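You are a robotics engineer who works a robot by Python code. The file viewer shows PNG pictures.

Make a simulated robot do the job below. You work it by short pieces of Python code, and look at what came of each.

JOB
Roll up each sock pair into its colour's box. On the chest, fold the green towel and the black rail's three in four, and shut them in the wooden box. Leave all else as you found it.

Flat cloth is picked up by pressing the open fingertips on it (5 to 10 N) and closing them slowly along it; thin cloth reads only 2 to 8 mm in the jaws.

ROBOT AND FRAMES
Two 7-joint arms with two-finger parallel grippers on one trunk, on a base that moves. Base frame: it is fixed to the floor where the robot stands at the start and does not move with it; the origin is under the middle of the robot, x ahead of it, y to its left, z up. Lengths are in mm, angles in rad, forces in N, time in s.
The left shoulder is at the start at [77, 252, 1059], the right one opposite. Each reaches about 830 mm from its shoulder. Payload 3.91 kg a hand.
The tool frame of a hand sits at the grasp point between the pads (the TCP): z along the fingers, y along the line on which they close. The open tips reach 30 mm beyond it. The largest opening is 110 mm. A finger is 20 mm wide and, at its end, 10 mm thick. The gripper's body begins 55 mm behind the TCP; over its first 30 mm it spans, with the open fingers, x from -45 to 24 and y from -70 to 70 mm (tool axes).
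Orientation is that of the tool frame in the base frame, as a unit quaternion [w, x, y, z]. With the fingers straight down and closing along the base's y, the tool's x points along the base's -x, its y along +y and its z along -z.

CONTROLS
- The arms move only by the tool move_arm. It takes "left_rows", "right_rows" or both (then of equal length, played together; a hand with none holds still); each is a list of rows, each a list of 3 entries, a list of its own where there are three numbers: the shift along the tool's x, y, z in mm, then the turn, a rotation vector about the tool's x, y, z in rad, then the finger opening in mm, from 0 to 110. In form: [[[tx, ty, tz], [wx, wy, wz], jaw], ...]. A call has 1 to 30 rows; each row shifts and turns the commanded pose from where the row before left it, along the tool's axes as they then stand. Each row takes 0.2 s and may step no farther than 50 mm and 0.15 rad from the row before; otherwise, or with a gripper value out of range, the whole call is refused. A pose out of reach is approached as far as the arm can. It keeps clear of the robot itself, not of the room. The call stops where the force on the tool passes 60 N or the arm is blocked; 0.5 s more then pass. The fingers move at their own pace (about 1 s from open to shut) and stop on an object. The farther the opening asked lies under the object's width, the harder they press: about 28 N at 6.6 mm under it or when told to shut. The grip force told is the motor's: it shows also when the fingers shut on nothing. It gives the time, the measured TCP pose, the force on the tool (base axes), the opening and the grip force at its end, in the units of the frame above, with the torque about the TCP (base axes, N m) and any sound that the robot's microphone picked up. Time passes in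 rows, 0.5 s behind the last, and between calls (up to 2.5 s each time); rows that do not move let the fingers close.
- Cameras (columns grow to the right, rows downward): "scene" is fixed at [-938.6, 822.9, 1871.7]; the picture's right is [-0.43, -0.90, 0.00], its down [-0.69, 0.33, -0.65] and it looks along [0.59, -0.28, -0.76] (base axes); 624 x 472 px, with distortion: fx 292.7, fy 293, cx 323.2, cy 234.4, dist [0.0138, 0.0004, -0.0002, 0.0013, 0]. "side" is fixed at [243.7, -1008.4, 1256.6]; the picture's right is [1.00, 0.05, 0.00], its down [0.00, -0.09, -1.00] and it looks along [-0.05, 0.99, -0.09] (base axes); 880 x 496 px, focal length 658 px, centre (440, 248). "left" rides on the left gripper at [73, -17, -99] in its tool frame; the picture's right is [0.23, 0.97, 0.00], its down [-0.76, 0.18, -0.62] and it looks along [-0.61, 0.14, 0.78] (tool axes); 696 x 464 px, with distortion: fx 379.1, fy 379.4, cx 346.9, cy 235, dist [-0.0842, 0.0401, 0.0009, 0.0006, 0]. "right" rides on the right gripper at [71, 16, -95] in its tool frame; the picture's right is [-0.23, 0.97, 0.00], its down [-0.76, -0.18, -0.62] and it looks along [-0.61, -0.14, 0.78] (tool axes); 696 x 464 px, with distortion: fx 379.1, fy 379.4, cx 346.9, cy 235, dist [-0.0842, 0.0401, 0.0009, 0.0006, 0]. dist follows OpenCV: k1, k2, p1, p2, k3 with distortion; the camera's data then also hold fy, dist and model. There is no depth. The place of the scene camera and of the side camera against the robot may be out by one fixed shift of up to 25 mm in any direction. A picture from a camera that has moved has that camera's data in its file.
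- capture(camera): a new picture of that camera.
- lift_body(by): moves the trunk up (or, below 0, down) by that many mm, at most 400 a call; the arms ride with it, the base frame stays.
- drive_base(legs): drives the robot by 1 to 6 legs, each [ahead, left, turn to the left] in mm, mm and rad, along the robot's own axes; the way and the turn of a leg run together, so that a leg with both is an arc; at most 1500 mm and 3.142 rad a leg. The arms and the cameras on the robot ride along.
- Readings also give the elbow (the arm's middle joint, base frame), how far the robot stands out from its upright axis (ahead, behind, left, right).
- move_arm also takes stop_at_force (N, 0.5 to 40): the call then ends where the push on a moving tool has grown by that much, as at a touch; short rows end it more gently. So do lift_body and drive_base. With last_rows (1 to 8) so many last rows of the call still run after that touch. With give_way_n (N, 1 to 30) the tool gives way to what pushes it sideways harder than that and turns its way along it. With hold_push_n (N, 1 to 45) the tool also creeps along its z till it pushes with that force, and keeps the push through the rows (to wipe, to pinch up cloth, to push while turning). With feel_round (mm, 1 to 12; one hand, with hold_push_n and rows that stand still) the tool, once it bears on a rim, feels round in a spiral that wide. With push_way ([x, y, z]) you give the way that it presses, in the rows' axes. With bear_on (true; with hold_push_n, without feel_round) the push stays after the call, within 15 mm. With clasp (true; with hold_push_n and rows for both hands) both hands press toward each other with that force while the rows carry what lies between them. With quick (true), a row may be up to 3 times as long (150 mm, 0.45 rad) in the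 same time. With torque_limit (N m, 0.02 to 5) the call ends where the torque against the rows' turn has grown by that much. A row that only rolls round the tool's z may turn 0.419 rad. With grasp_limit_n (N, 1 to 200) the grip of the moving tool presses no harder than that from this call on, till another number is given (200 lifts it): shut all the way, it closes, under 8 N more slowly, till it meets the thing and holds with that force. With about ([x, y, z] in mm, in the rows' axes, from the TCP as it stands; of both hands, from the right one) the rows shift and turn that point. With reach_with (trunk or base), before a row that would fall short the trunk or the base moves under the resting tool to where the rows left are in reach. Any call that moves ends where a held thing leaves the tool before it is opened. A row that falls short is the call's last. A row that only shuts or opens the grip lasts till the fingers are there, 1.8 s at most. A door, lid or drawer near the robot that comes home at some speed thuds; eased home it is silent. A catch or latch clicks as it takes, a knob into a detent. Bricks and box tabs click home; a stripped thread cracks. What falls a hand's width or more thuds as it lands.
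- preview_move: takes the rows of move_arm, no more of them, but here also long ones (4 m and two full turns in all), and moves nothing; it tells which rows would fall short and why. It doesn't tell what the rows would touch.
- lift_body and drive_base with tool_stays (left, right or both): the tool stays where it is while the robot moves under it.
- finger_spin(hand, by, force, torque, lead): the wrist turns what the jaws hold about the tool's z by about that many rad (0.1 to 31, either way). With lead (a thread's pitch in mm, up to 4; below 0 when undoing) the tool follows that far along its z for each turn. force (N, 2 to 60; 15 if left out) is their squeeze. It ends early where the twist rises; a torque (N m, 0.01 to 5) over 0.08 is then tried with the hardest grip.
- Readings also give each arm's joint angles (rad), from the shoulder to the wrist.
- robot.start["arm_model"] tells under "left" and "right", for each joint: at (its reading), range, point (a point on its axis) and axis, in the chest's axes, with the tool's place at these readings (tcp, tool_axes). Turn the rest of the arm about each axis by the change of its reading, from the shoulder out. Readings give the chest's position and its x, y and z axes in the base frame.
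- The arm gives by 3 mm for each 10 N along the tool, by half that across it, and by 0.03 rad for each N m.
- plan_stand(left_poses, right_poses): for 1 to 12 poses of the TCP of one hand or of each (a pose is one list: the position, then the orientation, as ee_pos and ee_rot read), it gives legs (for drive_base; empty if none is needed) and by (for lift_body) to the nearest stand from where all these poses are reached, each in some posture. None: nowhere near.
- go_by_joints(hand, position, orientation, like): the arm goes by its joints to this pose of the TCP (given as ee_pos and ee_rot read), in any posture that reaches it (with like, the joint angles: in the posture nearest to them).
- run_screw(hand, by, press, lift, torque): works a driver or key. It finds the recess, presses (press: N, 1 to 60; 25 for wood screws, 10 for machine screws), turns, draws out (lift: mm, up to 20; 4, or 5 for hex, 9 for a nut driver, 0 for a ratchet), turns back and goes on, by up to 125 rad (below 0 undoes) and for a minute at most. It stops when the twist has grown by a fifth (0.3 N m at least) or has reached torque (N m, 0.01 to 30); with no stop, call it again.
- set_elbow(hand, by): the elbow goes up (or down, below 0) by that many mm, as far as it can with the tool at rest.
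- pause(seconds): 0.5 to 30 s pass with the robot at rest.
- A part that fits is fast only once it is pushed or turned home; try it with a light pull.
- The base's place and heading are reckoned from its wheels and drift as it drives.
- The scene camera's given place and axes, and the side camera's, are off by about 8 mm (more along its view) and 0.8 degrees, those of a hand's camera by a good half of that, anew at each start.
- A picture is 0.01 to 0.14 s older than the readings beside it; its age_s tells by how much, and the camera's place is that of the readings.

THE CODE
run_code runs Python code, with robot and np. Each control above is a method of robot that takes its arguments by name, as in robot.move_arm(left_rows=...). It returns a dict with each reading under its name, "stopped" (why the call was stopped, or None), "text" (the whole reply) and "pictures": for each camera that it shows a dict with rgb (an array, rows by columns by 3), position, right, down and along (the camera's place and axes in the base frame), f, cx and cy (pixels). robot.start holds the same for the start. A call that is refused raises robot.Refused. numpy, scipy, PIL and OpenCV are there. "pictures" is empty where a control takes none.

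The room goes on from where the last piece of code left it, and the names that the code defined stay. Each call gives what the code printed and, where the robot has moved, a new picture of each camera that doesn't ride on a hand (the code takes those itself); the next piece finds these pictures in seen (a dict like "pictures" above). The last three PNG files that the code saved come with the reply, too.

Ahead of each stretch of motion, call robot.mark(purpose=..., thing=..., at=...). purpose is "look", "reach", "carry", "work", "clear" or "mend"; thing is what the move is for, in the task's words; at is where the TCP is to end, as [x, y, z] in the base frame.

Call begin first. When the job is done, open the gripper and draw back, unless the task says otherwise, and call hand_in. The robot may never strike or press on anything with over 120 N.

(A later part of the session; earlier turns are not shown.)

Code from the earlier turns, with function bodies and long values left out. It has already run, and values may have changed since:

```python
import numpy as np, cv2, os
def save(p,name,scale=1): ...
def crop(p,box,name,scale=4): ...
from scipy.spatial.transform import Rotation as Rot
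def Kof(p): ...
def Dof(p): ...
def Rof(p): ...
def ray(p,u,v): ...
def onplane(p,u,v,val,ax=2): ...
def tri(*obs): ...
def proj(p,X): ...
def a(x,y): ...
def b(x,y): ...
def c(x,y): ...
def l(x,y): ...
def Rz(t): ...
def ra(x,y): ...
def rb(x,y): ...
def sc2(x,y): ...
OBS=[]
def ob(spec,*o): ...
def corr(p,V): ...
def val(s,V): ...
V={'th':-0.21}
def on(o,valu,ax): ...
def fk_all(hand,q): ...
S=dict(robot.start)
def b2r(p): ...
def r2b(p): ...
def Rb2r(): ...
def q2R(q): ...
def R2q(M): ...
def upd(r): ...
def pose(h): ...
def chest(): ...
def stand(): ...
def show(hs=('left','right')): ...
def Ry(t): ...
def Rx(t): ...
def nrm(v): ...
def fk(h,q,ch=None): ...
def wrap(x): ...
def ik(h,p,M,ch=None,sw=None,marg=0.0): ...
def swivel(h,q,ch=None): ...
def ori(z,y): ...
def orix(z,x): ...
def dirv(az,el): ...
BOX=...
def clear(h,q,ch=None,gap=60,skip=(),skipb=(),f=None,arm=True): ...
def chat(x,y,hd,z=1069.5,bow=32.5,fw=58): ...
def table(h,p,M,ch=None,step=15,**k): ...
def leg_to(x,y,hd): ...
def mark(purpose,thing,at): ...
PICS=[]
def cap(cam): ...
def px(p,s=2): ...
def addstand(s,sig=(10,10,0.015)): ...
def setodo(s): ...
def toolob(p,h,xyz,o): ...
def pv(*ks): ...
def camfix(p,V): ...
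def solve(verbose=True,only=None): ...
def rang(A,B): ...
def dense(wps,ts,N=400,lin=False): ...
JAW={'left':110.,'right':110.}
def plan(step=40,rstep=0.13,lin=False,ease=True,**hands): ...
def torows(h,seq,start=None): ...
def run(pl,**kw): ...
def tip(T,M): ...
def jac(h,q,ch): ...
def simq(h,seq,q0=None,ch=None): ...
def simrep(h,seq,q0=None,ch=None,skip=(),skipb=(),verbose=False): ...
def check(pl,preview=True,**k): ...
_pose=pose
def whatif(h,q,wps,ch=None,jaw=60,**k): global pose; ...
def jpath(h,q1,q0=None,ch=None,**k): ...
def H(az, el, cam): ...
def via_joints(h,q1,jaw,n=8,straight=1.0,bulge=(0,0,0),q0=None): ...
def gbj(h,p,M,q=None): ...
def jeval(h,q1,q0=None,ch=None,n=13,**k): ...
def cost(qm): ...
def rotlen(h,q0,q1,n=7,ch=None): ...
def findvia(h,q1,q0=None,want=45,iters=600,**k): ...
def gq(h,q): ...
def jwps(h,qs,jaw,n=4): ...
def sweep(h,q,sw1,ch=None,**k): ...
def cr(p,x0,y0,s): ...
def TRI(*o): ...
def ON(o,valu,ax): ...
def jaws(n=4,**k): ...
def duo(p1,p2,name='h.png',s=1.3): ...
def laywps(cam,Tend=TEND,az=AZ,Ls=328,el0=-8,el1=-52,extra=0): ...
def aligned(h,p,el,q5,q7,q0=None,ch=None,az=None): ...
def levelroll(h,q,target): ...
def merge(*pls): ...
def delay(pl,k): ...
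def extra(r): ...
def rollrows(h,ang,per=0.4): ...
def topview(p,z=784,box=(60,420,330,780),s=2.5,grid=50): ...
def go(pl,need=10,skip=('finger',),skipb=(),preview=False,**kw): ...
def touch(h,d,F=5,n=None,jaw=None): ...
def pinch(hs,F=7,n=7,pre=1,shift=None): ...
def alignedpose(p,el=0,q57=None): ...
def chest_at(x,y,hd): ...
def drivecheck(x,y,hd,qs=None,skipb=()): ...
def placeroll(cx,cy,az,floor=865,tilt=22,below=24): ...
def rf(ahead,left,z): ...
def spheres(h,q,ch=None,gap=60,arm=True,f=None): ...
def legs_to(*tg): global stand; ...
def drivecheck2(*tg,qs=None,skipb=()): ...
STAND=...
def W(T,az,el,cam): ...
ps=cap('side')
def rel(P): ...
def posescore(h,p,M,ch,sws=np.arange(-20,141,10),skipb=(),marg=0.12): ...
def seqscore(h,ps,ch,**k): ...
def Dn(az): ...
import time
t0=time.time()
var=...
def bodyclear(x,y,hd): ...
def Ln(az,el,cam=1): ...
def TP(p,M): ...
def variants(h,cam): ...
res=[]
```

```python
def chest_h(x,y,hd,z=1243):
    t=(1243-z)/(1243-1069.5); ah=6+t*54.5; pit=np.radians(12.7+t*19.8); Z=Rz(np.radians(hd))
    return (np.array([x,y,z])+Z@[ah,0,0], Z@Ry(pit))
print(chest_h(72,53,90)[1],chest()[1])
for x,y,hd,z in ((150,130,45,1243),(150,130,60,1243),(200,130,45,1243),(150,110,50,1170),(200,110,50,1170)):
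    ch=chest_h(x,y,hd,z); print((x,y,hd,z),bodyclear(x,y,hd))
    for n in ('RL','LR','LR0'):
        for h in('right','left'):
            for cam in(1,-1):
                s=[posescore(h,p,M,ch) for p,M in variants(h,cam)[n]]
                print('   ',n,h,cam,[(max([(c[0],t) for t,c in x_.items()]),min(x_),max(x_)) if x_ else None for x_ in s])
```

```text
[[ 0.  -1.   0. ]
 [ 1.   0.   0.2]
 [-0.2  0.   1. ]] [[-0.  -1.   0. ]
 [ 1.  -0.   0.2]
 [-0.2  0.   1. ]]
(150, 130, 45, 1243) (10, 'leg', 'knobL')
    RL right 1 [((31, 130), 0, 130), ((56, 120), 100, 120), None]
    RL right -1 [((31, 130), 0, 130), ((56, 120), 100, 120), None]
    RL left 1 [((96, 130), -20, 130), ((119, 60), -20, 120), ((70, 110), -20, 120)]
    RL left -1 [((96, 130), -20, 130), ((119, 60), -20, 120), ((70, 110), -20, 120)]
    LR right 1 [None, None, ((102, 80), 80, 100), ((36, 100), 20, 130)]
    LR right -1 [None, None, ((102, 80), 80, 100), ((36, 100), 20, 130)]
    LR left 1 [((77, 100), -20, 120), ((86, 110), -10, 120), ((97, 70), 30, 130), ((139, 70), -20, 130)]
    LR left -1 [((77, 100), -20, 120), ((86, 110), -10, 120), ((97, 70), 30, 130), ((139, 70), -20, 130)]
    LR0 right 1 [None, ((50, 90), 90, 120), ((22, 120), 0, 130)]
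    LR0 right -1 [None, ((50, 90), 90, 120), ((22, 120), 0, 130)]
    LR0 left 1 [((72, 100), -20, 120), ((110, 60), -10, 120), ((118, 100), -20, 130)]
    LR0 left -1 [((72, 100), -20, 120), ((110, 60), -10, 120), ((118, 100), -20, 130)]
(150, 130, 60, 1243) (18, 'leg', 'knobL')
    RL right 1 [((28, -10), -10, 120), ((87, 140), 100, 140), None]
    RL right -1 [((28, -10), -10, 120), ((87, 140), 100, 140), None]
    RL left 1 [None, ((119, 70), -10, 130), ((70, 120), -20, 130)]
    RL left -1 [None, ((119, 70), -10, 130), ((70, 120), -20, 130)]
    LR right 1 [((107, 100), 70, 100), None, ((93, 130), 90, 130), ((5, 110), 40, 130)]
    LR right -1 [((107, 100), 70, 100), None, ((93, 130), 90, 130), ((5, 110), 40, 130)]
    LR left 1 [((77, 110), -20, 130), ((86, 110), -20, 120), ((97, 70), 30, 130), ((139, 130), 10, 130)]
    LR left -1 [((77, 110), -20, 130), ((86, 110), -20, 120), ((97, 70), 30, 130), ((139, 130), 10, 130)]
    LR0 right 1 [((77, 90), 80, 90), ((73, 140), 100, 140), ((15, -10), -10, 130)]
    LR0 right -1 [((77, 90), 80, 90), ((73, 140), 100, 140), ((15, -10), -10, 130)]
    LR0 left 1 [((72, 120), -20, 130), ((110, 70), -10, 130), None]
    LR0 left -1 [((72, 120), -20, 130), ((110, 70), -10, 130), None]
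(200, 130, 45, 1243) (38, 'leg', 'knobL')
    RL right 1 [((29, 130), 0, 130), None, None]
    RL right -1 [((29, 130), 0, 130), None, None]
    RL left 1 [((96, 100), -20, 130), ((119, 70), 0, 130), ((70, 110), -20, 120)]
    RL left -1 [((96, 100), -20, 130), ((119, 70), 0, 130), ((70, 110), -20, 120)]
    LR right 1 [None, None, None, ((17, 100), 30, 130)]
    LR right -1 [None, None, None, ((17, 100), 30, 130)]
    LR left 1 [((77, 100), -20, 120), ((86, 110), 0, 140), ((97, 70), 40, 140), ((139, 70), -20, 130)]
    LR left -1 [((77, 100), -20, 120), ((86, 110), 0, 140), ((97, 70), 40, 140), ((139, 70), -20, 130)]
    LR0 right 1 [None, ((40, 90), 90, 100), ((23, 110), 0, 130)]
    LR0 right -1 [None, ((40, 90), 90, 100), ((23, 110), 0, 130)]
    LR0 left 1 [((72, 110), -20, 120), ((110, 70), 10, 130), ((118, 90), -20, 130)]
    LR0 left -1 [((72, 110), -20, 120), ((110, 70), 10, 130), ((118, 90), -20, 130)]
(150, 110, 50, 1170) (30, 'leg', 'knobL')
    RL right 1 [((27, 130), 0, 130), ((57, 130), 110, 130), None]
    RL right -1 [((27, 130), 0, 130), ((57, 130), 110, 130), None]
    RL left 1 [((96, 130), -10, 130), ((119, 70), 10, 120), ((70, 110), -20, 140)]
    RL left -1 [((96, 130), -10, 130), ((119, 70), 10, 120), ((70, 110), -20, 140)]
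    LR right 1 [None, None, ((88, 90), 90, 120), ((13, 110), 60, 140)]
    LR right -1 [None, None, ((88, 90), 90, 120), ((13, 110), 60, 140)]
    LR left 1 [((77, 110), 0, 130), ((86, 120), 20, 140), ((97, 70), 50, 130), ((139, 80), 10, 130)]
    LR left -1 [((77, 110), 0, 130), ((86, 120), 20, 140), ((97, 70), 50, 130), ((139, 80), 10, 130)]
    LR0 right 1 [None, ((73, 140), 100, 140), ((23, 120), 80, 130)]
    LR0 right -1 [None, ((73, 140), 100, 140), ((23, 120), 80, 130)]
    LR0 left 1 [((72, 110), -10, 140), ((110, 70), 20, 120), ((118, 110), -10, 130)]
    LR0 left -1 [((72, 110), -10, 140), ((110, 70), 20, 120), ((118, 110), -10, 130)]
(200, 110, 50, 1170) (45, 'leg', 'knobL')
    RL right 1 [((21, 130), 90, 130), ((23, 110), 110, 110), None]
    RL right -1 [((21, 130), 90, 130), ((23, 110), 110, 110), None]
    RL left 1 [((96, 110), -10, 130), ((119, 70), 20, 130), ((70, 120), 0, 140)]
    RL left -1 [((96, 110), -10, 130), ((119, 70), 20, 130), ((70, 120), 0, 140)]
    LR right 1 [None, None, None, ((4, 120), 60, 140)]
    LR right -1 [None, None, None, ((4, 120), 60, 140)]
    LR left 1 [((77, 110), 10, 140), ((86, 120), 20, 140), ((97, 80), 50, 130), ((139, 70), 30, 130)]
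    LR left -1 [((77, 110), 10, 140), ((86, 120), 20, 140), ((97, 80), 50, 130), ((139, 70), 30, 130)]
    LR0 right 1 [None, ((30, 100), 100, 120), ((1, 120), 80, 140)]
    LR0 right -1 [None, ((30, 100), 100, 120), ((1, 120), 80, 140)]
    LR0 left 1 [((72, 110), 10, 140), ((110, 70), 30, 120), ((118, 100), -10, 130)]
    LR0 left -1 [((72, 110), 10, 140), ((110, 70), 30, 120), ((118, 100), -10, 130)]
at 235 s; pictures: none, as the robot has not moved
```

```python
def selfclear(h,f,ch):
    cp,cR=ch; pts=[(f['S']+(f['E']-f['S'])*t,r_) for t,r_ in((.45,48),(.7,50),(1,58))]+[(f['E']+(f['W']-f['E'])*t,r_) for t,r_ in((.35,55),(.65,60),(1,52))]+[(f['p']-f['M'][:,2]*70,75)]
    C=np.array([cR.T@(p-cp) for p,_ in pts]); rr=np.array([r_ for _,r_ in pts])
    lo=np.array([-130,-172,-300]); hi=np.array([112,172,110])
    return float((np.linalg.norm(np.maximum(0,np.maximum(lo-C,C-hi)),axis=1)-rr).min())
_LO=None
def fastclear(h,p,M,ch,sws,skipb=()):
    """arm clearance for each swivel, by geometry only, with the joint limits tested"""
    out={}
    for t,q in ik(h,p,M,ch,sw=sws,marg=0.1):
        if q[3]<0.45 or t in out: continue
        f=fk(h,q,ch); out[t]=min(clear(h,q,ch,skip=('finger',),f=f,skipb=skipb)[0],selfclear(h,f,ch)+25)
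    return out
def leaned(M,az,ang): return Rot.from_rotvec(np.radians(ang)*dirv(az-90,0)).as_matrix()@M   # fingertips swing toward az
print(leaned(Dn(0),0,30)[:,2])
def best_band(h,opts,ch,band):
    b=(-999,)
    for k,(p,M) in opts.items():
        for t,c in fastclear(h,p,M,ch,band).items():
            if c>b[0]: b=(round(c),t,k)
    return b
def pinch_opts(x,y,azs=(0,45,90,135),leans=(-30,0,30)):
    return {(az,l):TP((x,y,786),leaned(Dn(az),az,l)) for az in azs for l in leans if not(l==0 and az!=azs[0])}
def free_opts(x,y,z,azs=(0,45,90),leans=(0,20,35)):
    return {(az,l):TP((x,y,z),leaned(Dn(0),az,l)) for az in azs for l in leans if not(l==0 and az!=azs[0])}
VAR={'FN':{'right':[pinch_opts(520,645,leans=(0,30)),free_opts(520,520,930),free_opts(520,410,800)],'left':[pinch_opts(290,640,leans=(0,)),free_opts(290,400,800,leans=(0,))]},
     'RL':{'right':[pinch_opts(525,420,leans=(0,30)),free_opts(400,415,930),free_opts(280,410,800,leans=(0,))],'left':[pinch_opts(525,645,leans=(0,30)),free_opts(280,640,800,leans=(0,))]},
     'LRd':{'right':[pinch_opts(285,410,leans=(0,)),free_opts(200,410,810,azs=(90,135),leans=(0,20)),free_opts(330,415,930,leans=(0,20)),free_opts(445,420,800,leans=(0,20))],'left':[pinch_opts(285,640,leans=(0,)),free_opts(445,645,800,leans=(0,20))]}}
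t0=time.time(); res=[]
for x in (60,100,140,180,220):
  for y in (90,120,150):
    for hd in (40,50,60,70,80):
      for z in (1243,1180):
        bc=bodyclear(x,y,hd)
        if bc[0]<(15 if z>1200 else 40): continue
        ch=chest_h(x,y,hd,z)
        for n,v in VAR.items():
            sl=[]
            for o in v['left'][::-1]:
                sl.append(best_band('left',o,ch,[60,90]))
                if sl[-1][0]<15: break
            if sl[-1][0]<15: continue
            for bn,band in (('mid',[45,55,65,75,85,95]),('high',[105,120,135])):
                sr=[]
                for o in v['right']:
                    sr.append(best_band('right',o,ch,band))
                    if sr[-1][0]<5: break
                if sr[-1][0]>=5: res.append((min(s[0] for s in sr+sl),n,bn,x,y,hd,z,bc[0],sr,sl))
print(time.time()-t0)
for n in VAR:
    for bn in('mid','high'):
        for r_ in sorted([t for t in res if t[1]==n and t[2]==bn],key=lambda t:-t[0])[:5]: print(r_)
```

```text
[ 0.5  0.  -0.9]
6.873489856719971
(21, 'FN', 'mid', 60, 120, 60, 1243, 62, [(62, 95, (45, 30)), (92, 75, (0, 35)), (21, 95, (0, 0))], [(68, 90, (0, 0)), (61, 60, (0, 0))])
(21, 'FN', 'mid', 60, 150, 60, 1243, 43, [(60, 95, (45, 30)), (87, 75, (0, 35)), (21, 95, (0, 0))], [(62, 90, (0, 0)), (61, 60, (0, 0))])
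(16, 'FN', 'mid', 100, 90, 60, 1243, 65, [(40, 95, (90, 30)), (89, 75, (0, 35)), (16, 95, (0, 20))], [(86, 90, (0, 0)), (61, 60, (0, 0))])
(15, 'FN', 'mid', 60, 90, 60, 1180, 82, [(40, 95, (45, 30)), (91, 85, (0, 35)), (15, 95, (0, 0))], [(77, 90, (0, 0)), (61, 60, (0, 0))])
(15, 'FN', 'mid', 100, 120, 60, 1243, 37, [(59, 95, (45, 30)), (78, 75, (0, 35)), (15, 95, (0, 20))], [(81, 90, (0, 0)), (61, 60, (0, 0))])
(23, 'FN', 'high', 60, 90, 60, 1180, 82, [(62, 120, (45, 30)), (65, 135, (0, 35)), (23, 120, (0, 35))], [(77, 90, (0, 0)), (61, 60, (0, 0))])
(23, 'FN', 'high', 60, 120, 60, 1243, 62, [(62, 105, (45, 30)), (67, 135, (0, 35)), (23, 120, (0, 35))], [(68, 90, (0, 0)), (61, 60, (0, 0))])
(23, 'FN', 'high', 60, 120, 60, 1180, 62, [(62, 120, (45, 30)), (50, 135, (0, 35)), (23, 120, (0, 35))], [(72, 90, (0, 0)), (61, 60, (0, 0))])
(23, 'FN', 'high', 60, 120, 70, 1180, 59, [(90, 120, (0, 0)), (27, 135, (0, 35)), (23, 120, (0, 35))], [(49, 60, (0, 0)), (47, 90, (0, 0))])
(23, 'FN', 'high', 60, 150, 60, 1243, 43, [(62, 105, (45, 30)), (52, 135, (0, 35)), (23, 120, (0, 35))], [(62, 90, (0, 0)), (61, 60, (0, 0))])
(15, 'RL', 'mid', 100, 120, 40, 1243, 17, [(15, 95, (0, 0)), (79, 75, (45, 20)), (51, 85, (0, 0))], [(70, 60, (0, 0)), (62, 60, (0, 30))])
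(15, 'RL', 'mid', 140, 90, 50, 1243, 50, [(15, 95, (0, 0)), (71, 75, (0, 20)), (54, 85, (0, 0))], [(70, 60, (0, 0)), (62, 60, (45, 30))])
(15, 'RL', 'mid', 140, 120, 40, 1243, 20, [(15, 95, (0, 0)), (70, 65, (0, 0)), (41, 75, (0, 0))], [(70, 60, (0, 0)), (62, 60, (0, 30))])
(15, 'RL', 'mid', 180, 90, 40, 1243, 64, [(15, 95, (0, 0)), (56, 75, (45, 35)), (20, 65, (0, 0))], [(70, 60, (0, 0)), (62, 60, (0, 30))])
(15, 'RL', 'mid', 180, 120, 40, 1243, 40, [(15, 95, (0, 0)), (53, 65, (45, 35)), (30, 85, (0, 0))], [(70, 60, (0, 0)), (88, 90, (0, 0))])
(30, 'RL', 'high', 60, 90, 40, 1180, 50, [(30, 135, (0, 0)), (55, 105, (0, 20)), (47, 105, (0, 0))], [(70, 60, (0, 0)), (62, 60, (0, 30))])
(30, 'RL', 'high', 60, 120, 40, 1243, 21, [(30, 120, (0, 0)), (61, 105, (0, 20)), (53, 105, (0, 0))], [(70, 60, (0, 0)), (59, 90, (45, 30))])
(30, 'RL', 'high', 100, 90, 40, 1243, 47, [(30, 135, (0, 0)), (50, 105, (0, 20)), (36, 105, (0, 0))], [(70, 60, (0, 0)), (62, 60, (0, 30))])
(30, 'RL', 'high', 100, 90, 40, 1180, 47, [(30, 135, (0, 0)), (46, 105, (0, 20)), (37, 105, (0, 0))], [(70, 60, (0, 0)), (62, 60, (0, 30))])
(30, 'RL', 'high', 100, 120, 40, 1243, 17, [(30, 120, (0, 0)), (46, 135, (0, 0)), (44, 105, (0, 0))], [(70, 60, (0, 0)), (62, 60, (0, 30))])
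(50, 'LRd', 'mid', 60, 90, 40, 1243, 50, [(50, 85, (0, 0)), (61, 85, (135, 20)), (89, 75, (90, 20)), (53, 95, (0, 20))], [(77, 60, (45, 20)), (61, 60, (0, 0))])
(48, 'LRd', 'mid', 60, 120, 40, 1243, 21, [(60, 85, (0, 0)), (69, 85, (135, 20)), (89, 75, (90, 20)), (48, 95, (0, 20))], [(77, 60, (45, 20)), (61, 60, (0, 0))])
(42, 'LRd', 'mid', 100, 90, 40, 1243, 47, [(42, 85, (0, 0)), (50, 85, (135, 20)), (80, 75, (90, 20)), (46, 95, (0, 20))], [(83, 90, (0, 0)), (61, 60, (0, 0))])
(42, 'LRd', 'mid', 100, 120, 40, 1243, 17, [(51, 85, (0, 0)), (58, 85, (135, 20)), (77, 75, (90, 20)), (42, 95, (0, 20))], [(92, 90, (0, 0)), (61, 60, (0, 0))])
(40, 'LRd', 'mid', 60, 120, 50, 1243, 37, [(74, 95, (0, 0)), (85, 95, (135, 20)), (92, 75, (0, 0)), (40, 95, (0, 20))], [(58, 90, (45, 20)), (61, 60, (0, 0))])
(59, 'LRd', 'high', 60, 90, 50, 1180, 63, [(72, 105, (0, 0)), (73, 105, (135, 20)), (63, 105, (0, 20)), (59, 135, (0, 20))], [(77, 90, (45, 20)), (61, 60, (0, 0))])
(58, 'LRd', 'high', 60, 120, 50, 1243, 37, [(76, 105, (0, 0)), (79, 105, (135, 20)), (63, 105, (0, 20)), (62, 135, (0, 20))], [(58, 90, (45, 20)), (61, 60, (0, 0))])
(55, 'LRd', 'high', 100, 90, 50, 1243, 51, [(58, 105, (0, 0)), (61, 105, (135, 20)), (55, 105, (0, 20)), (59, 120, (0, 20))], [(77, 90, (45, 20)), (61, 60, (0, 0))])
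(53, 'LRd', 'high', 60, 120, 40, 1243, 21, [(53, 105, (0, 0)), (59, 105, (135, 20)), (56, 120, (0, 0)), (58, 120, (0, 20))], [(77, 60, (45, 20)), (61, 60, (0, 0))])
(50, 'LRd', 'high', 100, 120, 50, 1243, 21, [(65, 105, (0, 0)), (65, 105, (135, 20)), (50, 135, (0, 0)), (56, 135, (0, 20))], [(77, 60, (45, 20)), (61, 60, (0, 0))])
at 235 s; pictures: none, as the robot has not moved
```

```python
crop(ps,(690,0,880,190),'a.png',5)
pk=PICS[46]; crop(pk,(440,0,640,200),'b.png',4)
# all hand pictures that see the rail towels or the green towel
for p in PICS:
    if p['cam'] in('left','right'):
        c_=corr(p,V)
        for nm,P in (('brown',[612,360,1330]),('green',[400,520,784])):
            d=np.array(P)-c_['position']; 
            if d@c_['along']>0.75*np.linalg.norm(d): print(p['id'],p['cam'],nm,round(np.linalg.norm(d)),np.round(proj(c_,P)[0]),end=' | ')
```

```text
0 right green 633 [241. 114.] | 2 right green 632 [239. 115.] | 6 left brown 842 [400. 495.] | 7 left brown 843 [400. 495.] | 23 left green 393 [454. 286.] | 25 left green 678 [431. 265.] | 28 left green 678 [431. 265.] | 38 left green 625 [301. 229.] | 42 left green 538 [243. 271.] | 44 left green 538 [243. 271.] | 46 left brown 633 [507.  93.] | 49 left green 529 [537. 223.] | 52 left brown 621 [148.  22.] | 55 left brown 621 [148.  21.] | 57 left brown 621 [148.  21.] | 59 left brown 652 [159.  18.] | 62 left green 620 [578.  79.] | 63 right green 778 [150. 392.] | 68 right green 796 [165. 403.] | 70 left brown 777 [271. 206.] | 72 left brown 725 [391. 428.] | 74 left brown 712 [431. 531.] | 76 left brown 713 [432. 531.] | 81 left green 392 [451. 289.] | 86 left green 663 [444. 276.] | 90 left green 614 [321. 239.] | 92 left green 526 [273. 278.] | 94 left green 526 [273. 278.] | 96 left brown 628 [551.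  48.] | 96 left green 500 [ 76. 155.] |
at 235 s; pictures: a.png, b.png
```

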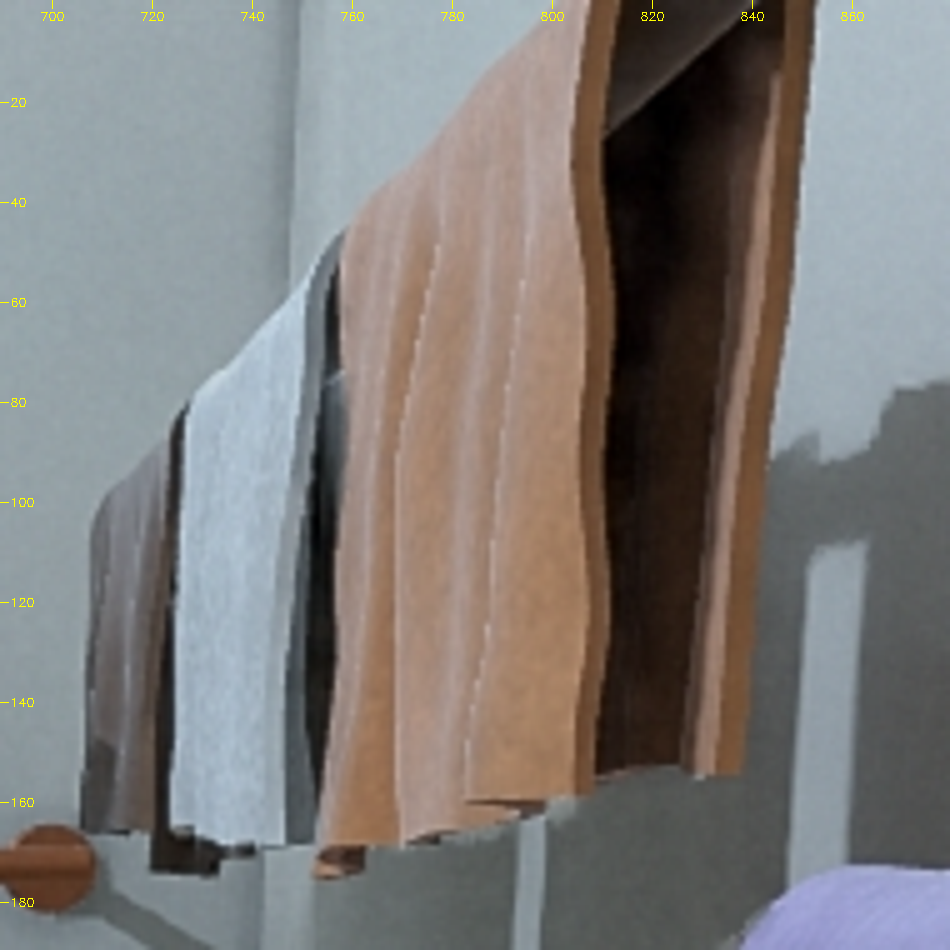

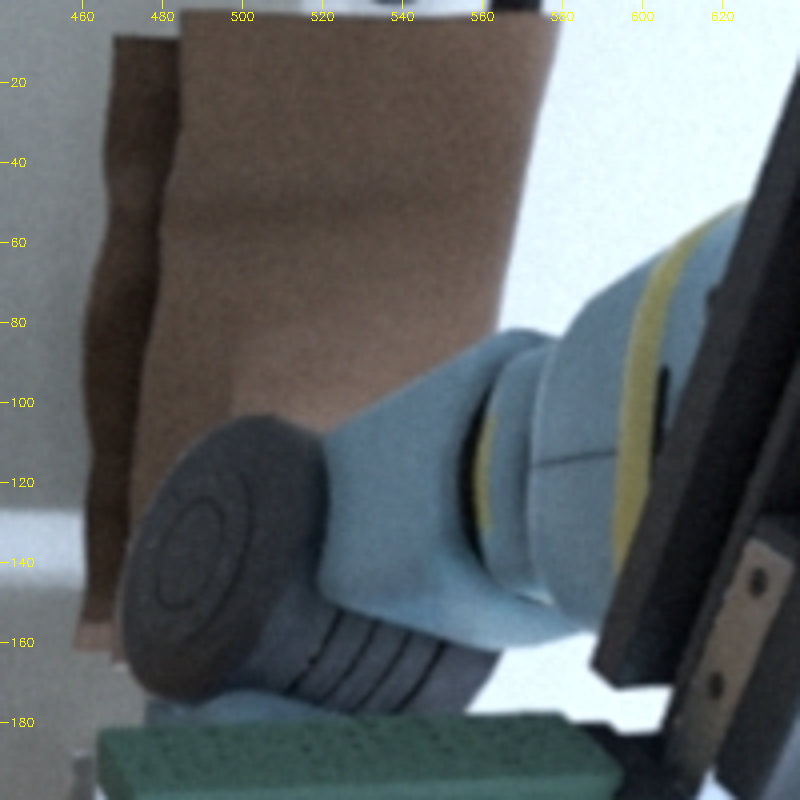

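```python
GS=(90,105,45)
def relpose(p,M,st_from):
    """pose given for stand st_from -> same robot-relative pose at the present stand"""
    sx,sy,st=stand(); Z=Rz(st-np.radians(st_from[2])); return np.array([sx,sy,0])+Z@(np.array(p,float)-[st_from[0],st_from[1],0]),Z@M
pLr,MLr=relpose([250,590,1000],Dn(90),GS); print(pLr)
table('left',pLr,MLr)
pR,MR=pose('right')
for tgt in ([185,440,1030],[170,430,1020],[185,454,1050]):
    pl=plan(step=25,right=[(tgt,MR,0)]); q=simrep('right',pl['right']); print(fk('right',q)['E'])
    qL=[q_ for t,q_ in ik('left',pLr,MLr,sw=[70]) if q_[5]<0][0]
    for tg in ([(60,20,22)],[(30,20,55),(70,20,22)],[(20,30,25)]): drivecheck2(*tg,qs={'right':q,'left':qL})
```

```text
[-157.3  509.1 1000. ]
  sw 60 [1.16, 0.68, -0.88, 1.85, 1.16, -1.92, -1.43] E [-374.0, 311.0, 1095.0] (109, 'finger', 'drawers')
  sw 60 [1.16, 0.68, -0.88, 1.85, -1.98, 1.92, 1.71] E [-374.0, 311.0, 1095.0] (109, 'finger', 'drawers')
  sw 75 [1.4, 0.78, -1.21, 1.85, 1.33, -1.72, -1.36] E [-397.0, 318.0, 1152.0] (87, 'upper', 'lamp')
  sw 75 [1.4, 0.78, -1.21, 1.85, -1.82, 1.72, 1.78] E [-397.0, 318.0, 1152.0] (87, 'upper', 'lamp')
  sw 90 [1.68, 0.82, -1.58, 1.85, 1.48, -1.51, -1.33] E [-404.0, 326.0, 1213.0] (80, 'upper', 'lamp')
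  sw 90 [1.68, 0.82, -1.58, 1.85, -1.67, 1.51, 1.81] E [-404.0, 326.0, 1213.0] (80, 'upper', 'lamp')
  sw 105 [1.97, 0.78, -1.95, 1.85, 1.62, -1.29, -1.32] E [-396.0, 332.0, 1273.0] (92, 'upper', 'lamp')
  sw 105 [1.97, 0.78, -1.95, 1.85, -1.52, 1.29, 1.82] E [-396.0, 332.0, 1273.0] (92, 'upper', 'lamp')
  sw 120 [2.2, 0.68, -2.27, 1.85, 1.78, -1.08, -1.35] E [-372.0, 338.0, 1330.0] (109, 'finger', 'drawers')
  sw 120 [2.2, 0.68, -2.27, 1.85, -1.36, 1.08, 1.79] E [-372.0, 338.0, 1330.0] (109, 'finger', 'drawers')
  sw 120 [-0.94, 2.47, 0.87, 1.85, 1.78, -1.08, -1.35] E [-372.0, 338.0, 1330.0] (109, 'finger', 'drawers')
  sw 120 [-0.94, 2.47, 0.87, 1.85, -1.36, 1.08, 1.79] E [-372.0, 338.0, 1330.0] (109, 'finger', 'drawers')
  sw 135 [2.36, 0.53, -2.54, 1.85, 1.98, -0.87, -1.43] E [-334.0, 341.0, 1379.0] (109, 'finger', 'drawers')
  sw 135 [2.36, 0.53, -2.54, 1.85, -1.16, 0.87, 1.71] E [-334.0, 341.0, 1379.0] (109, 'finger', 'drawers')
right rows 3 short [] maxjump 0.05 jmargin 0.41 minclear ((62, 'upper', 'btow'), 0) q_end [1.75, 0.6, -1.58, 2.04, 1.52, -1.55, -0.28] sw 90
[ 485.8  369.8 1226.7]
{'left': ((103, 'finger', 'wbL'), 0, 15), 'right': ((-26, 'upper', 'btow'), 0, 7)}
{'left': ((96, 'finger', 'wbL'), 1, 15), 'right': ((-4, 'upper', 'btow'), 1, 4)}
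{'left': ((111, 'upper', 'lamp'), 0, 0), 'right': ((-12, 'upper', 'btow'), 0, 7)}
right rows 4 short [] maxjump 0.04 jmargin 0.4 minclear ((64, 'upper', 'btow'), 0) q_end [1.73, 0.56, -1.6, 2.05, 1.49, -1.54, -0.23] sw 90
[ 473.9  375.8 1221.2]
{'left': ((103, 'finger', 'wbL'), 0, 15), 'right': ((-18, 'upper', 'btow'), 0, 7)}
{'left': ((96, 'finger', 'wbL'), 1, 15), 'right': ((3, 'upper', 'btow'), 1, 3)}
{'left': ((111, 'upper', 'lamp'), 0, 0), 'right': ((-3, 'upper', 'btow'), 0, 7)}
right rows 2 short [] maxjump 0.03 jmargin 0.41 minclear ((63, 'upper', 'btow'), 0) q_end [1.78, 0.59, -1.56, 1.99, 1.56, -1.58, -0.32] sw 89
[ 482.8  371.7 1237. ]
{'left': ((103, 'finger', 'wbL'), 0, 15), 'right': ((-34, 'upper', 'btow'), 0, 7)}
{'left': ((96, 'finger', 'wbL'), 1, 15), 'right': ((-8, 'upper', 'btow'), 1, 3)}
{'left': ((111, 'upper', 'lamp'), 0, 0), 'right': ((-16, 'upper', 'btow'), 0, 7)}
at 235 s; pictures: none, as the robot has not moved
```

```python
pL,ML=pose('left')
def rollseq(p,M,ang,dp,j0,j1,per=0.4):
    n=int(np.ceil(abs(ang)/per)); return [(p+np.array(dp)*(i+1)/n,M@Rz(ang*(i+1)/n),j0+(j1-j0)*(i+1)/n) for i in range(n)]
def planfrom(h,p,M,jaw,wps,**k):
    global pose
    old=JAW[h]; JAW[h]=jaw; pose=lambda hh:(p,M)
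    try: return plan(**{h:wps},**k)[h]
    finally: pose=_pose; JAW[h]=old
s0=[(pL-ML[:,2]*d,ML,14) for d in(14,34)]
for ang in (-3.2,-3.6,-4.0,-4.4,-4.8):
    s1=rollseq(s0[-1][0],ML,ang,[-70,10,0],14,60)
    s2=planfrom('left',s1[-1][0],s1[-1][1],60,[(pLr,MLr,60)],step=35,rstep=0.14)
    print(ang,len(s1),len(s2),end=' '); simrep('left',s0+s1+s2)
```

```text
-3.2 8 14 left rows 24 short [] maxjump 0.98 jmargin 0.0 minclear ((26, 'upper', 'lamp'), 11) q_end [2.38, 0.51, -2.57, 1.85, -1.14, 0.85, 1.69] sw 137
-3.6 9 13 left rows 24 short [] maxjump 0.67 jmargin 0.0 minclear ((30, 'upper', 'lamp'), 12) q_end [2.38, 0.51, -2.56, 1.85, -1.14, 0.85, 1.7] sw 137
-4.0 10 13 left rows 25 short [] maxjump 0.4 jmargin 0.0 minclear ((34, 'upper', 'lamp'), 12) q_end [2.38, 0.51, -2.57, 1.85, -1.14, 0.85, 1.69] sw 137
-4.4 11 13 left rows 26 short [] maxjump 0.32 jmargin 0.0 minclear ((39, 'upper', 'lamp'), 11) q_end [2.38, 0.51, -2.56, 1.85, -1.14, 0.85, 1.69] sw 137
-4.8 12 14 left rows 28 short [] maxjump 0.34 jmargin 0.0 minclear ((41, 'upper', 'lamp'), 11) q_end [2.38, 0.51, -2.56, 1.85, -1.14, 0.85, 1.69] sw 137
at 235 s; pictures: none, as the robot has not moved
```

```python
pL,ML=pose('left'); pR,MR=pose('right')
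mark('clear','grey sock roll',pL-ML[:,2]*75)
plL=plan(step=25,left=[(pL-ML[:,2]*25,ML,14),(pL-ML[:,2]*75+[0,12,0],ML,55)])
plR=delay(plan(step=22,right=[([178,442,1045],MR,0)]),2)
r=go(merge(plL,plR)); show()
pr=cap('right'); pl_=cap('left'); duo(pl_,pr,'b.png',1.2)
q0=np.array(S['left_joint angles']); q1=[q_ for t,q_ in ik('left',pLr,MLr,sw=[75]) if q_[5]<0][0]
for t in np.linspace(0,1,9): q=q0+(q1-q0)*t; print(np.round(fk('left',q)['p']),clear('left',q))
```

```text
left 4 rows, clear ((80, 'upper', 'lamp'), 3) short [] sw 69
right 4 rows, clear ((62, 'upper', 'btow'), 0) short [] sw 89
   >> ["left joints allow a turn about the tool's z of: [0.349, -6.283]", "right joints allow a turn about the tool's z of: [3.142, -2.618]"]
t 236.2 stopped None stand [72. 53.] 90.0 chest [  70.5   59.3 1243.2] trunk [-492.0, 23.0]
left [  22.8  441.1 1095.6] z [0.99, 0.15, -0.0] y [-0.04, 0.24, -0.97] gap 55.4 grip 0.0 F [ 0.5 -0.1 -0.7] 
   q [0.83, 0.83, -0.9, 2.13, -1.01, 0.43, -2.9] elbow [-412.2  232.3 1051.8]
right [ 177.4  441.5 1044.4] z [-0.0, 0.01, -1.0] y [0.16, -0.99, -0.01] gap 13.7 grip 7.8 F [0.6 0.  0. ] 
   q [1.77, 0.58, -1.56, 2.03, 1.55, -1.57, -0.28] elbow [ 478.9  373.9 1232.9]
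[  23.  441. 1096.] (99, 'upper', 'lamp')
[  11.  494. 1134.] (93, 'upper', 'lamp')
[ -12.  551. 1147.] (89, 'upper', 'lamp')
[ -41.  599. 1134.] (85, 'upper', 'lamp')
[ -71.  629. 1101.] (83, 'upper', 'lamp')
[ -98.  632. 1058.] (83, 'upper', 'lamp')
[-120.  609. 1020.] (62, 'finger', 'drawers')
[-139.  565.  998.] (84, 'finger', 'drawers')
[-157.  509. 1000.] (87, 'upper', 'lamp')
at 237 s; pictures: scene, side, b.png
```

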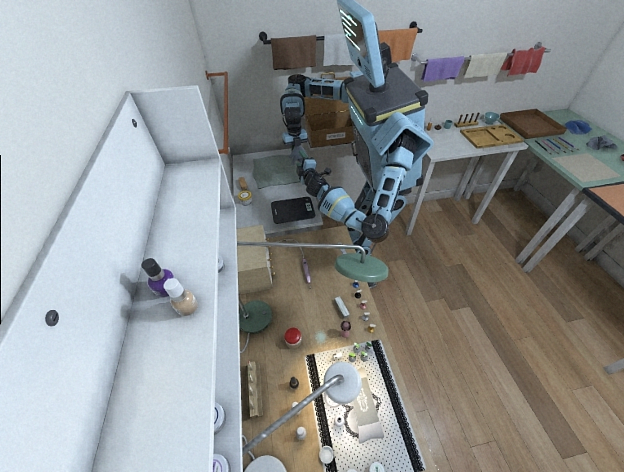

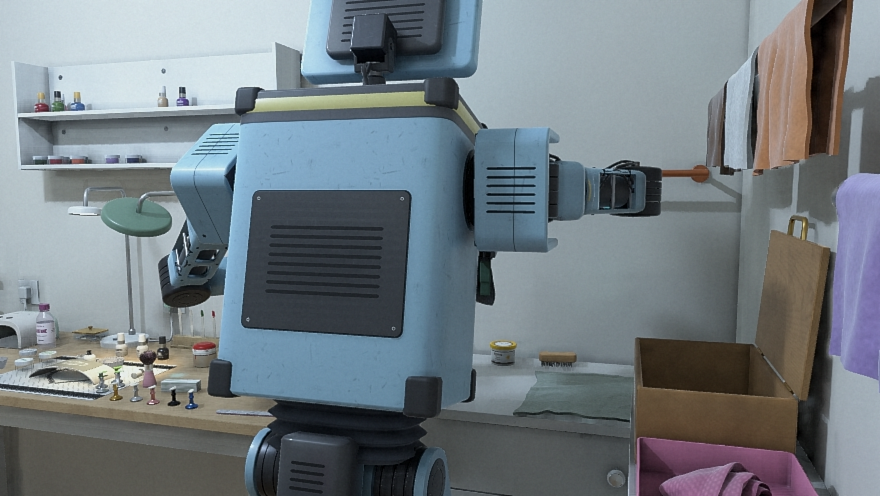

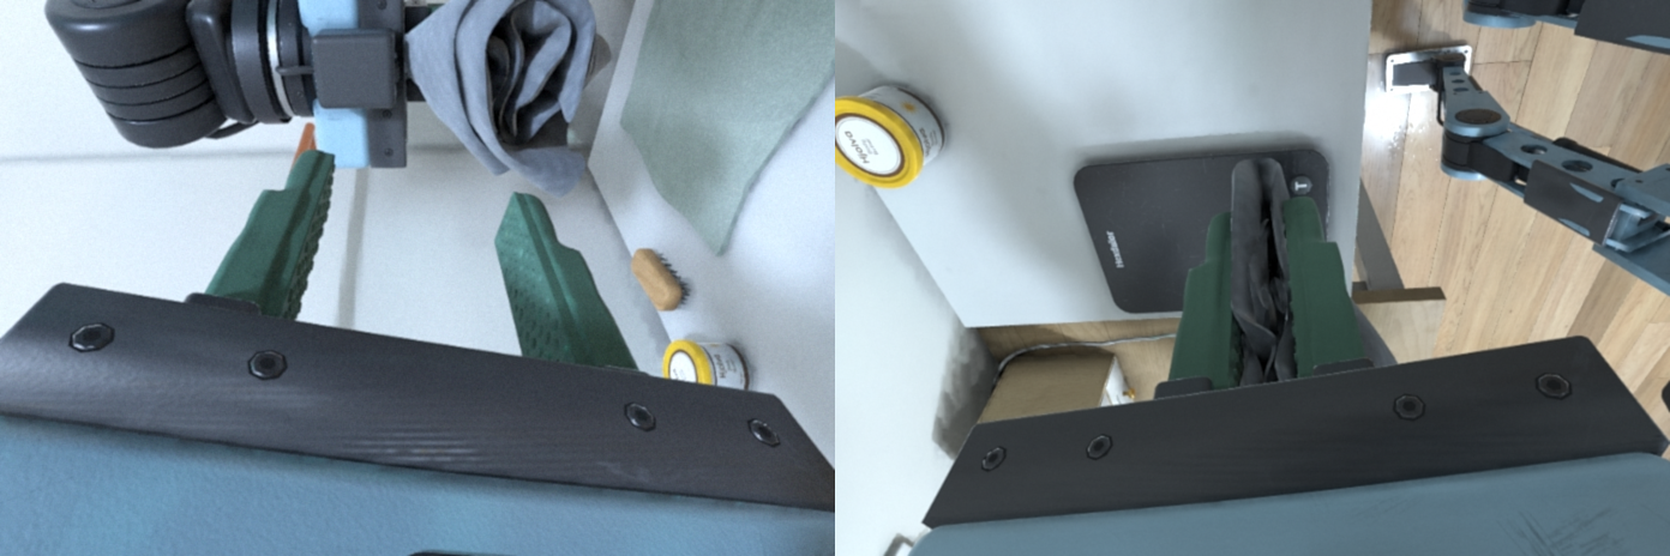

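```python
def toquat(M):
    x,y,z,w=Rot.from_matrix(Rb2r().T@M).as_quat(); return [float(w),float(x),float(y),float(z)]
def gbj(h,p,M,q):
    return extra(upd(robot.go_by_joints(hand=h,position=[float(v) for v in r2b(p)],orientation=toquat(M),like=[float(v) for v in q])))
mark('clear','grey sock roll',pLr)
try:
    r=gbj('left',pLr,MLr,q1); show()
except robot.Refused as e: print('refused',e)
```

```text
t 241.2 stopped None stand [72. 53.] 90.0 chest [  70.4   58.7 1243.9] trunk [-492.0, 23.0]
left [-157.3  508.6 1000.1] z [0.0, -0.0, -1.0] y [0.71, 0.71, -0.0] gap 55.4 grip 0.0 F [ 0.3  0.2 -0.2] 
   q [1.38, 0.78, -1.18, 1.85, 1.32, -1.74, -1.37] elbow [-395.9  317.8 1147.2]
right [ 177.9  441.8 1044.4] z [-0.0, 0.01, -1.0] y [0.15, -0.99, -0.01] gap 13.7 grip 8.2 F [0.9 0.2 0.4] 
   q [1.77, 0.58, -1.56, 2.03, 1.55, -1.57, -0.28] elbow [ 479.4  372.8 1234.1]
at 241 s; pictures: scene, side
```

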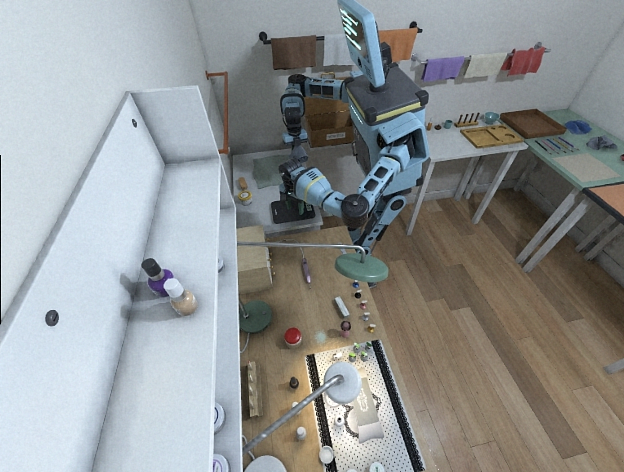

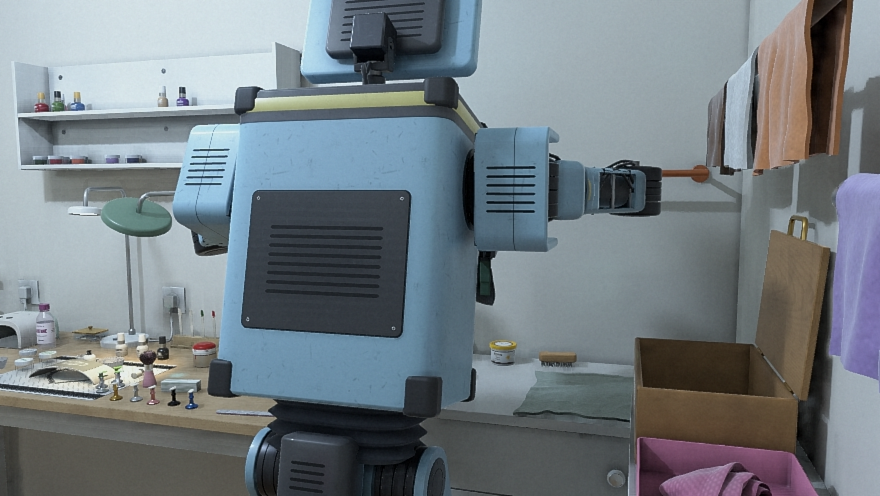

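```python
qR=sweep('right',np.array(S['right_joint angles']),72)
for tg in ([(50,10,24)],[(40,20,24)],[(40,20,55),(60,10,24)]): drivecheck2(*tg,qs={'right':qR})
for stn in ((50,10,24),(40,20,24),(50,10,30)):
    ch=chest_at(*stn); f=fk('right',qR,ch); print(stn,f['p'])
    for az in (55,68):
        w,Mt,p3=placeroll(585,-303,az,tilt=28,below=22)
        mid=(np.array([520,-190,1010.]),orix([0,0,-1],dirv((az-90+stn[2]-81)/2,0)),0)
        whatif('right',qR,[mid]+[(a_,b_,0) for a_,b_ in w],ch=ch,jaw=14,skipb=('sb',),skip=('finger',))
```

```text
sweep 89 -> 72 ((68, 'upper', 'btow'), 89) [1.48, 0.54, -1.24, 2.03, 1.4, -1.84, -0.3] dz -76
{'left': ((102, 'finger', 'wbL'), 0, 15), 'right': ((45, 'upper', 'btow'), 0, 7)}
{'left': ((108, 'upper', 'lamp'), 0, 0), 'right': ((47, 'upper', 'btow'), 0, 7)}
{'left': ((95, 'finger', 'wbL'), 1, 15), 'right': ((50, 'finger', 'wbF'), 1, 15)}
(50, 10, 24) [ 448.3   71.7 1044.6]
right rows 18 short [] maxjump 0.17 jmargin 0.18 minclear ((11, 'cam', 'prail'), 12) q_end [1.24, 1.17, -1.33, 1.51, 1.28, -1.77, -1.77] sw 94
right rows 18 short [] maxjump 0.2 jmargin 0.18 minclear ((15, 'cam', 'wallX'), 17) q_end [1.24, 1.18, -1.34, 1.59, 1.19, -1.75, -1.92] sw 94
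(40, 20, 24) [ 438.3   81.7 1044.6]
right rows 18 short [] maxjump 0.17 jmargin 0.18 minclear ((11, 'cam', 'prail'), 12) q_end [1.25, 1.17, -1.33, 1.46, 1.27, -1.77, -1.82] sw 94
right rows 18 short [] maxjump 0.2 jmargin 0.18 minclear ((15, 'cam', 'wallX'), 17) q_end [1.25, 1.18, -1.34, 1.54, 1.18, -1.74, -1.97] sw 94
(50, 10, 30) [ 439.7  113.  1044.6]
right rows 19 short [] maxjump 0.16 jmargin 0.17 minclear ((11, 'cam', 'prail'), 13) q_end [1.17, 1.35, -1.33, 1.61, 1.34, -1.7, -1.73] sw 100
right rows 19 short [] maxjump 0.19 jmargin 0.17 minclear ((15, 'cam', 'wallX'), 18) q_end [1.17, 1.35, -1.34, 1.68, 1.25, -1.68, -1.87] sw 100
at 241 s; pictures: none, as the robot has not moved
```

```python
mark('carry','grey sock roll',[590,-330,915])
r=extra(upd(robot.set_elbow(hand='right',by=-76))); show(['right'])
assert drivecheck2((48,12,24))>25
r=extra(upd(robot.drive_base(legs=legs_to((48,12,24))))); STAND+=1; addstand(STAND); show()
pr=cap('right'); pl_=cap('left'); duo(pl_,pr,'b.png',1.2)
```

```text
t 242.5 stopped None stand [72. 53.] 90.0 chest [  70.5   58.9 1243.6] trunk [-492.0, 23.0]
right [ 178.1  441.8 1045.1] z [-0.01, 0.01, -1.0] y [0.15, -0.99, -0.01] gap 13.7 grip 8.3 F [0.8 0.1 0.5] 
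   q [1.49, 0.54, -1.24, 2.03, 1.4, -1.83, -0.3] elbow [ 469.2  367.4 1158.8]
{'left': ((104, 'finger', 'wbF'), 0, 15), 'right': ((43, 'upper', 'btow'), 0, 7)}
t 246.0 stopped None stand [46. 15.] 22.3 chest [  48.8   16.7 1243.4] trunk [-492.0, 22.0]
left [378.8 399.  999.8] z [-0.0, -0.0, -1.0] y [0.92, -0.39, -0.0] gap 55.4 grip 0.0 F [ 0.4 -0.  -0.1] 
   q [1.38, 0.78, -1.18, 1.84, 1.32, -1.74, -1.37] elbow [ 111.2  545.4 1146.9]
right [ 444.2   63.3 1044.7] z [-0.0, 0.0, -1.0] y [-0.85, -0.52, 0.0] gap 12.9 grip 8.4 F [ 0.2 -0.4  0.2] 
   q [1.49, 0.54, -1.24, 2.02, 1.41, -1.83, -0.31] elbow [ 486.5 -233.4 1160. ]
at 246 s; pictures: scene, side, b.png
```

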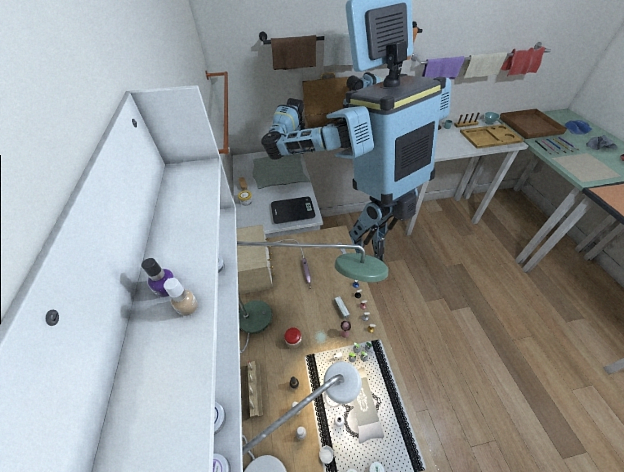

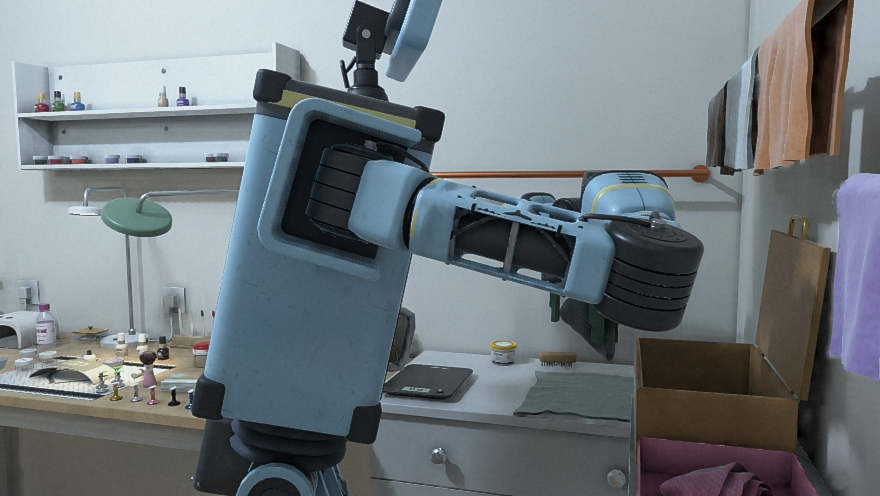

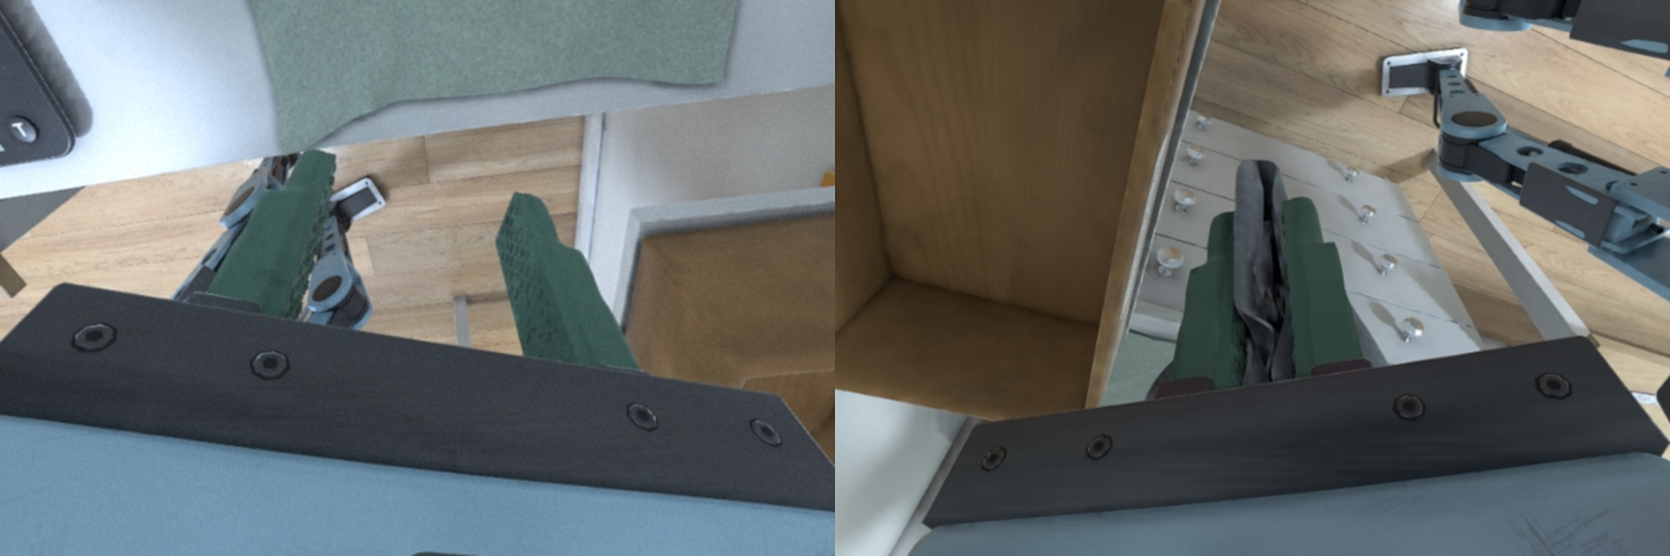

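```python
print([o[0] for o in OBS][-14:])
def overlay(p,s=2,extra_pts=()):
    im=cv2.resize(p['rgb'],None,fx=s,fy=s,interpolation=cv2.INTER_CUBIC); c=corr(p,V)
    def line(A,B,col):
        P=np.array(A,float)+np.linspace(0,1,40)[:,None]*(np.array(B,float)-A); d=(P-c['position'])@c['along']; n=np.linalg.norm(P-c['position'],axis=1); P=P[d>0.6*n]
        if len(P)<2: return
        for u in (proj(c,P)+.5)*s-.5: cv2.circle(im,(int(round(u[0])),int(round(u[1]))),1,col,-1)
    def rect(x0,x1,y0,y1,z,col):
        C=[(x0,y0,z),(x1,y0,z),(x1,y1,z),(x0,y1,z)]
        for i in range(4): line(C[i],C[(i+1)%4],col)
    rect(V['bx0'],V['bx1'],V['by0'],V['by1'],V['bz1'],(255,255,0)); rect(V['bx0'],V['bx1'],V['by0'],V['by1'],V['shz'],(255,128,0))
    rect(V['chx0'],V['chx1'],V['chy0'],V['chy1'],V['chz'],(255,0,0)); rect(V['shx0'],728,V['shy0'],V['shy1'],V['shz'],(0,255,255))
    rect(V['px0'],V['px1'],V['py0'],V['py1'],V['pz1'],(255,0,255)); rect(V['px0'],V['px1'],V['gy0'],V['gy1'],V['pz1'],(0,255,0))
    for P in extra_pts:
        u=(proj(c,P)[0]+.5)*s-.5; cv2.circle(im,(int(u[0]),int(u[1])),5,(255,0,0),1)
    return im
save(overlay(pl_,2,[[V['t1x'],V['t1y'],786],[V['t3x'],V['t3y'],786]]),'a.png'); save(overlay(pr),'b.png')
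```

```text
[('px0', 'gy1', 'pz1'), ('g1x', 'g1y', 'g1z'), ('g2x', 'g2y', 'g2z'), ('rl1', 'ory', 'orz'), ('rl2', 'ory', 'orz'), ('rl3', 'ory', 'orz'), ('rl4', 'ory', 'orz'), ('rl5', 'ory', 'orz'), ('rl6', 'ory', 'orz'), ('rl7', 'ory', 'orz'), ('rl8', 'ory', 'orz'), ('rl9', 'ory', 'orz'), ('rl10', 'ory', 'orz'), ('wallx', 'wally', 'ceil')]
at 246 s; pictures: a.png, b.png
```

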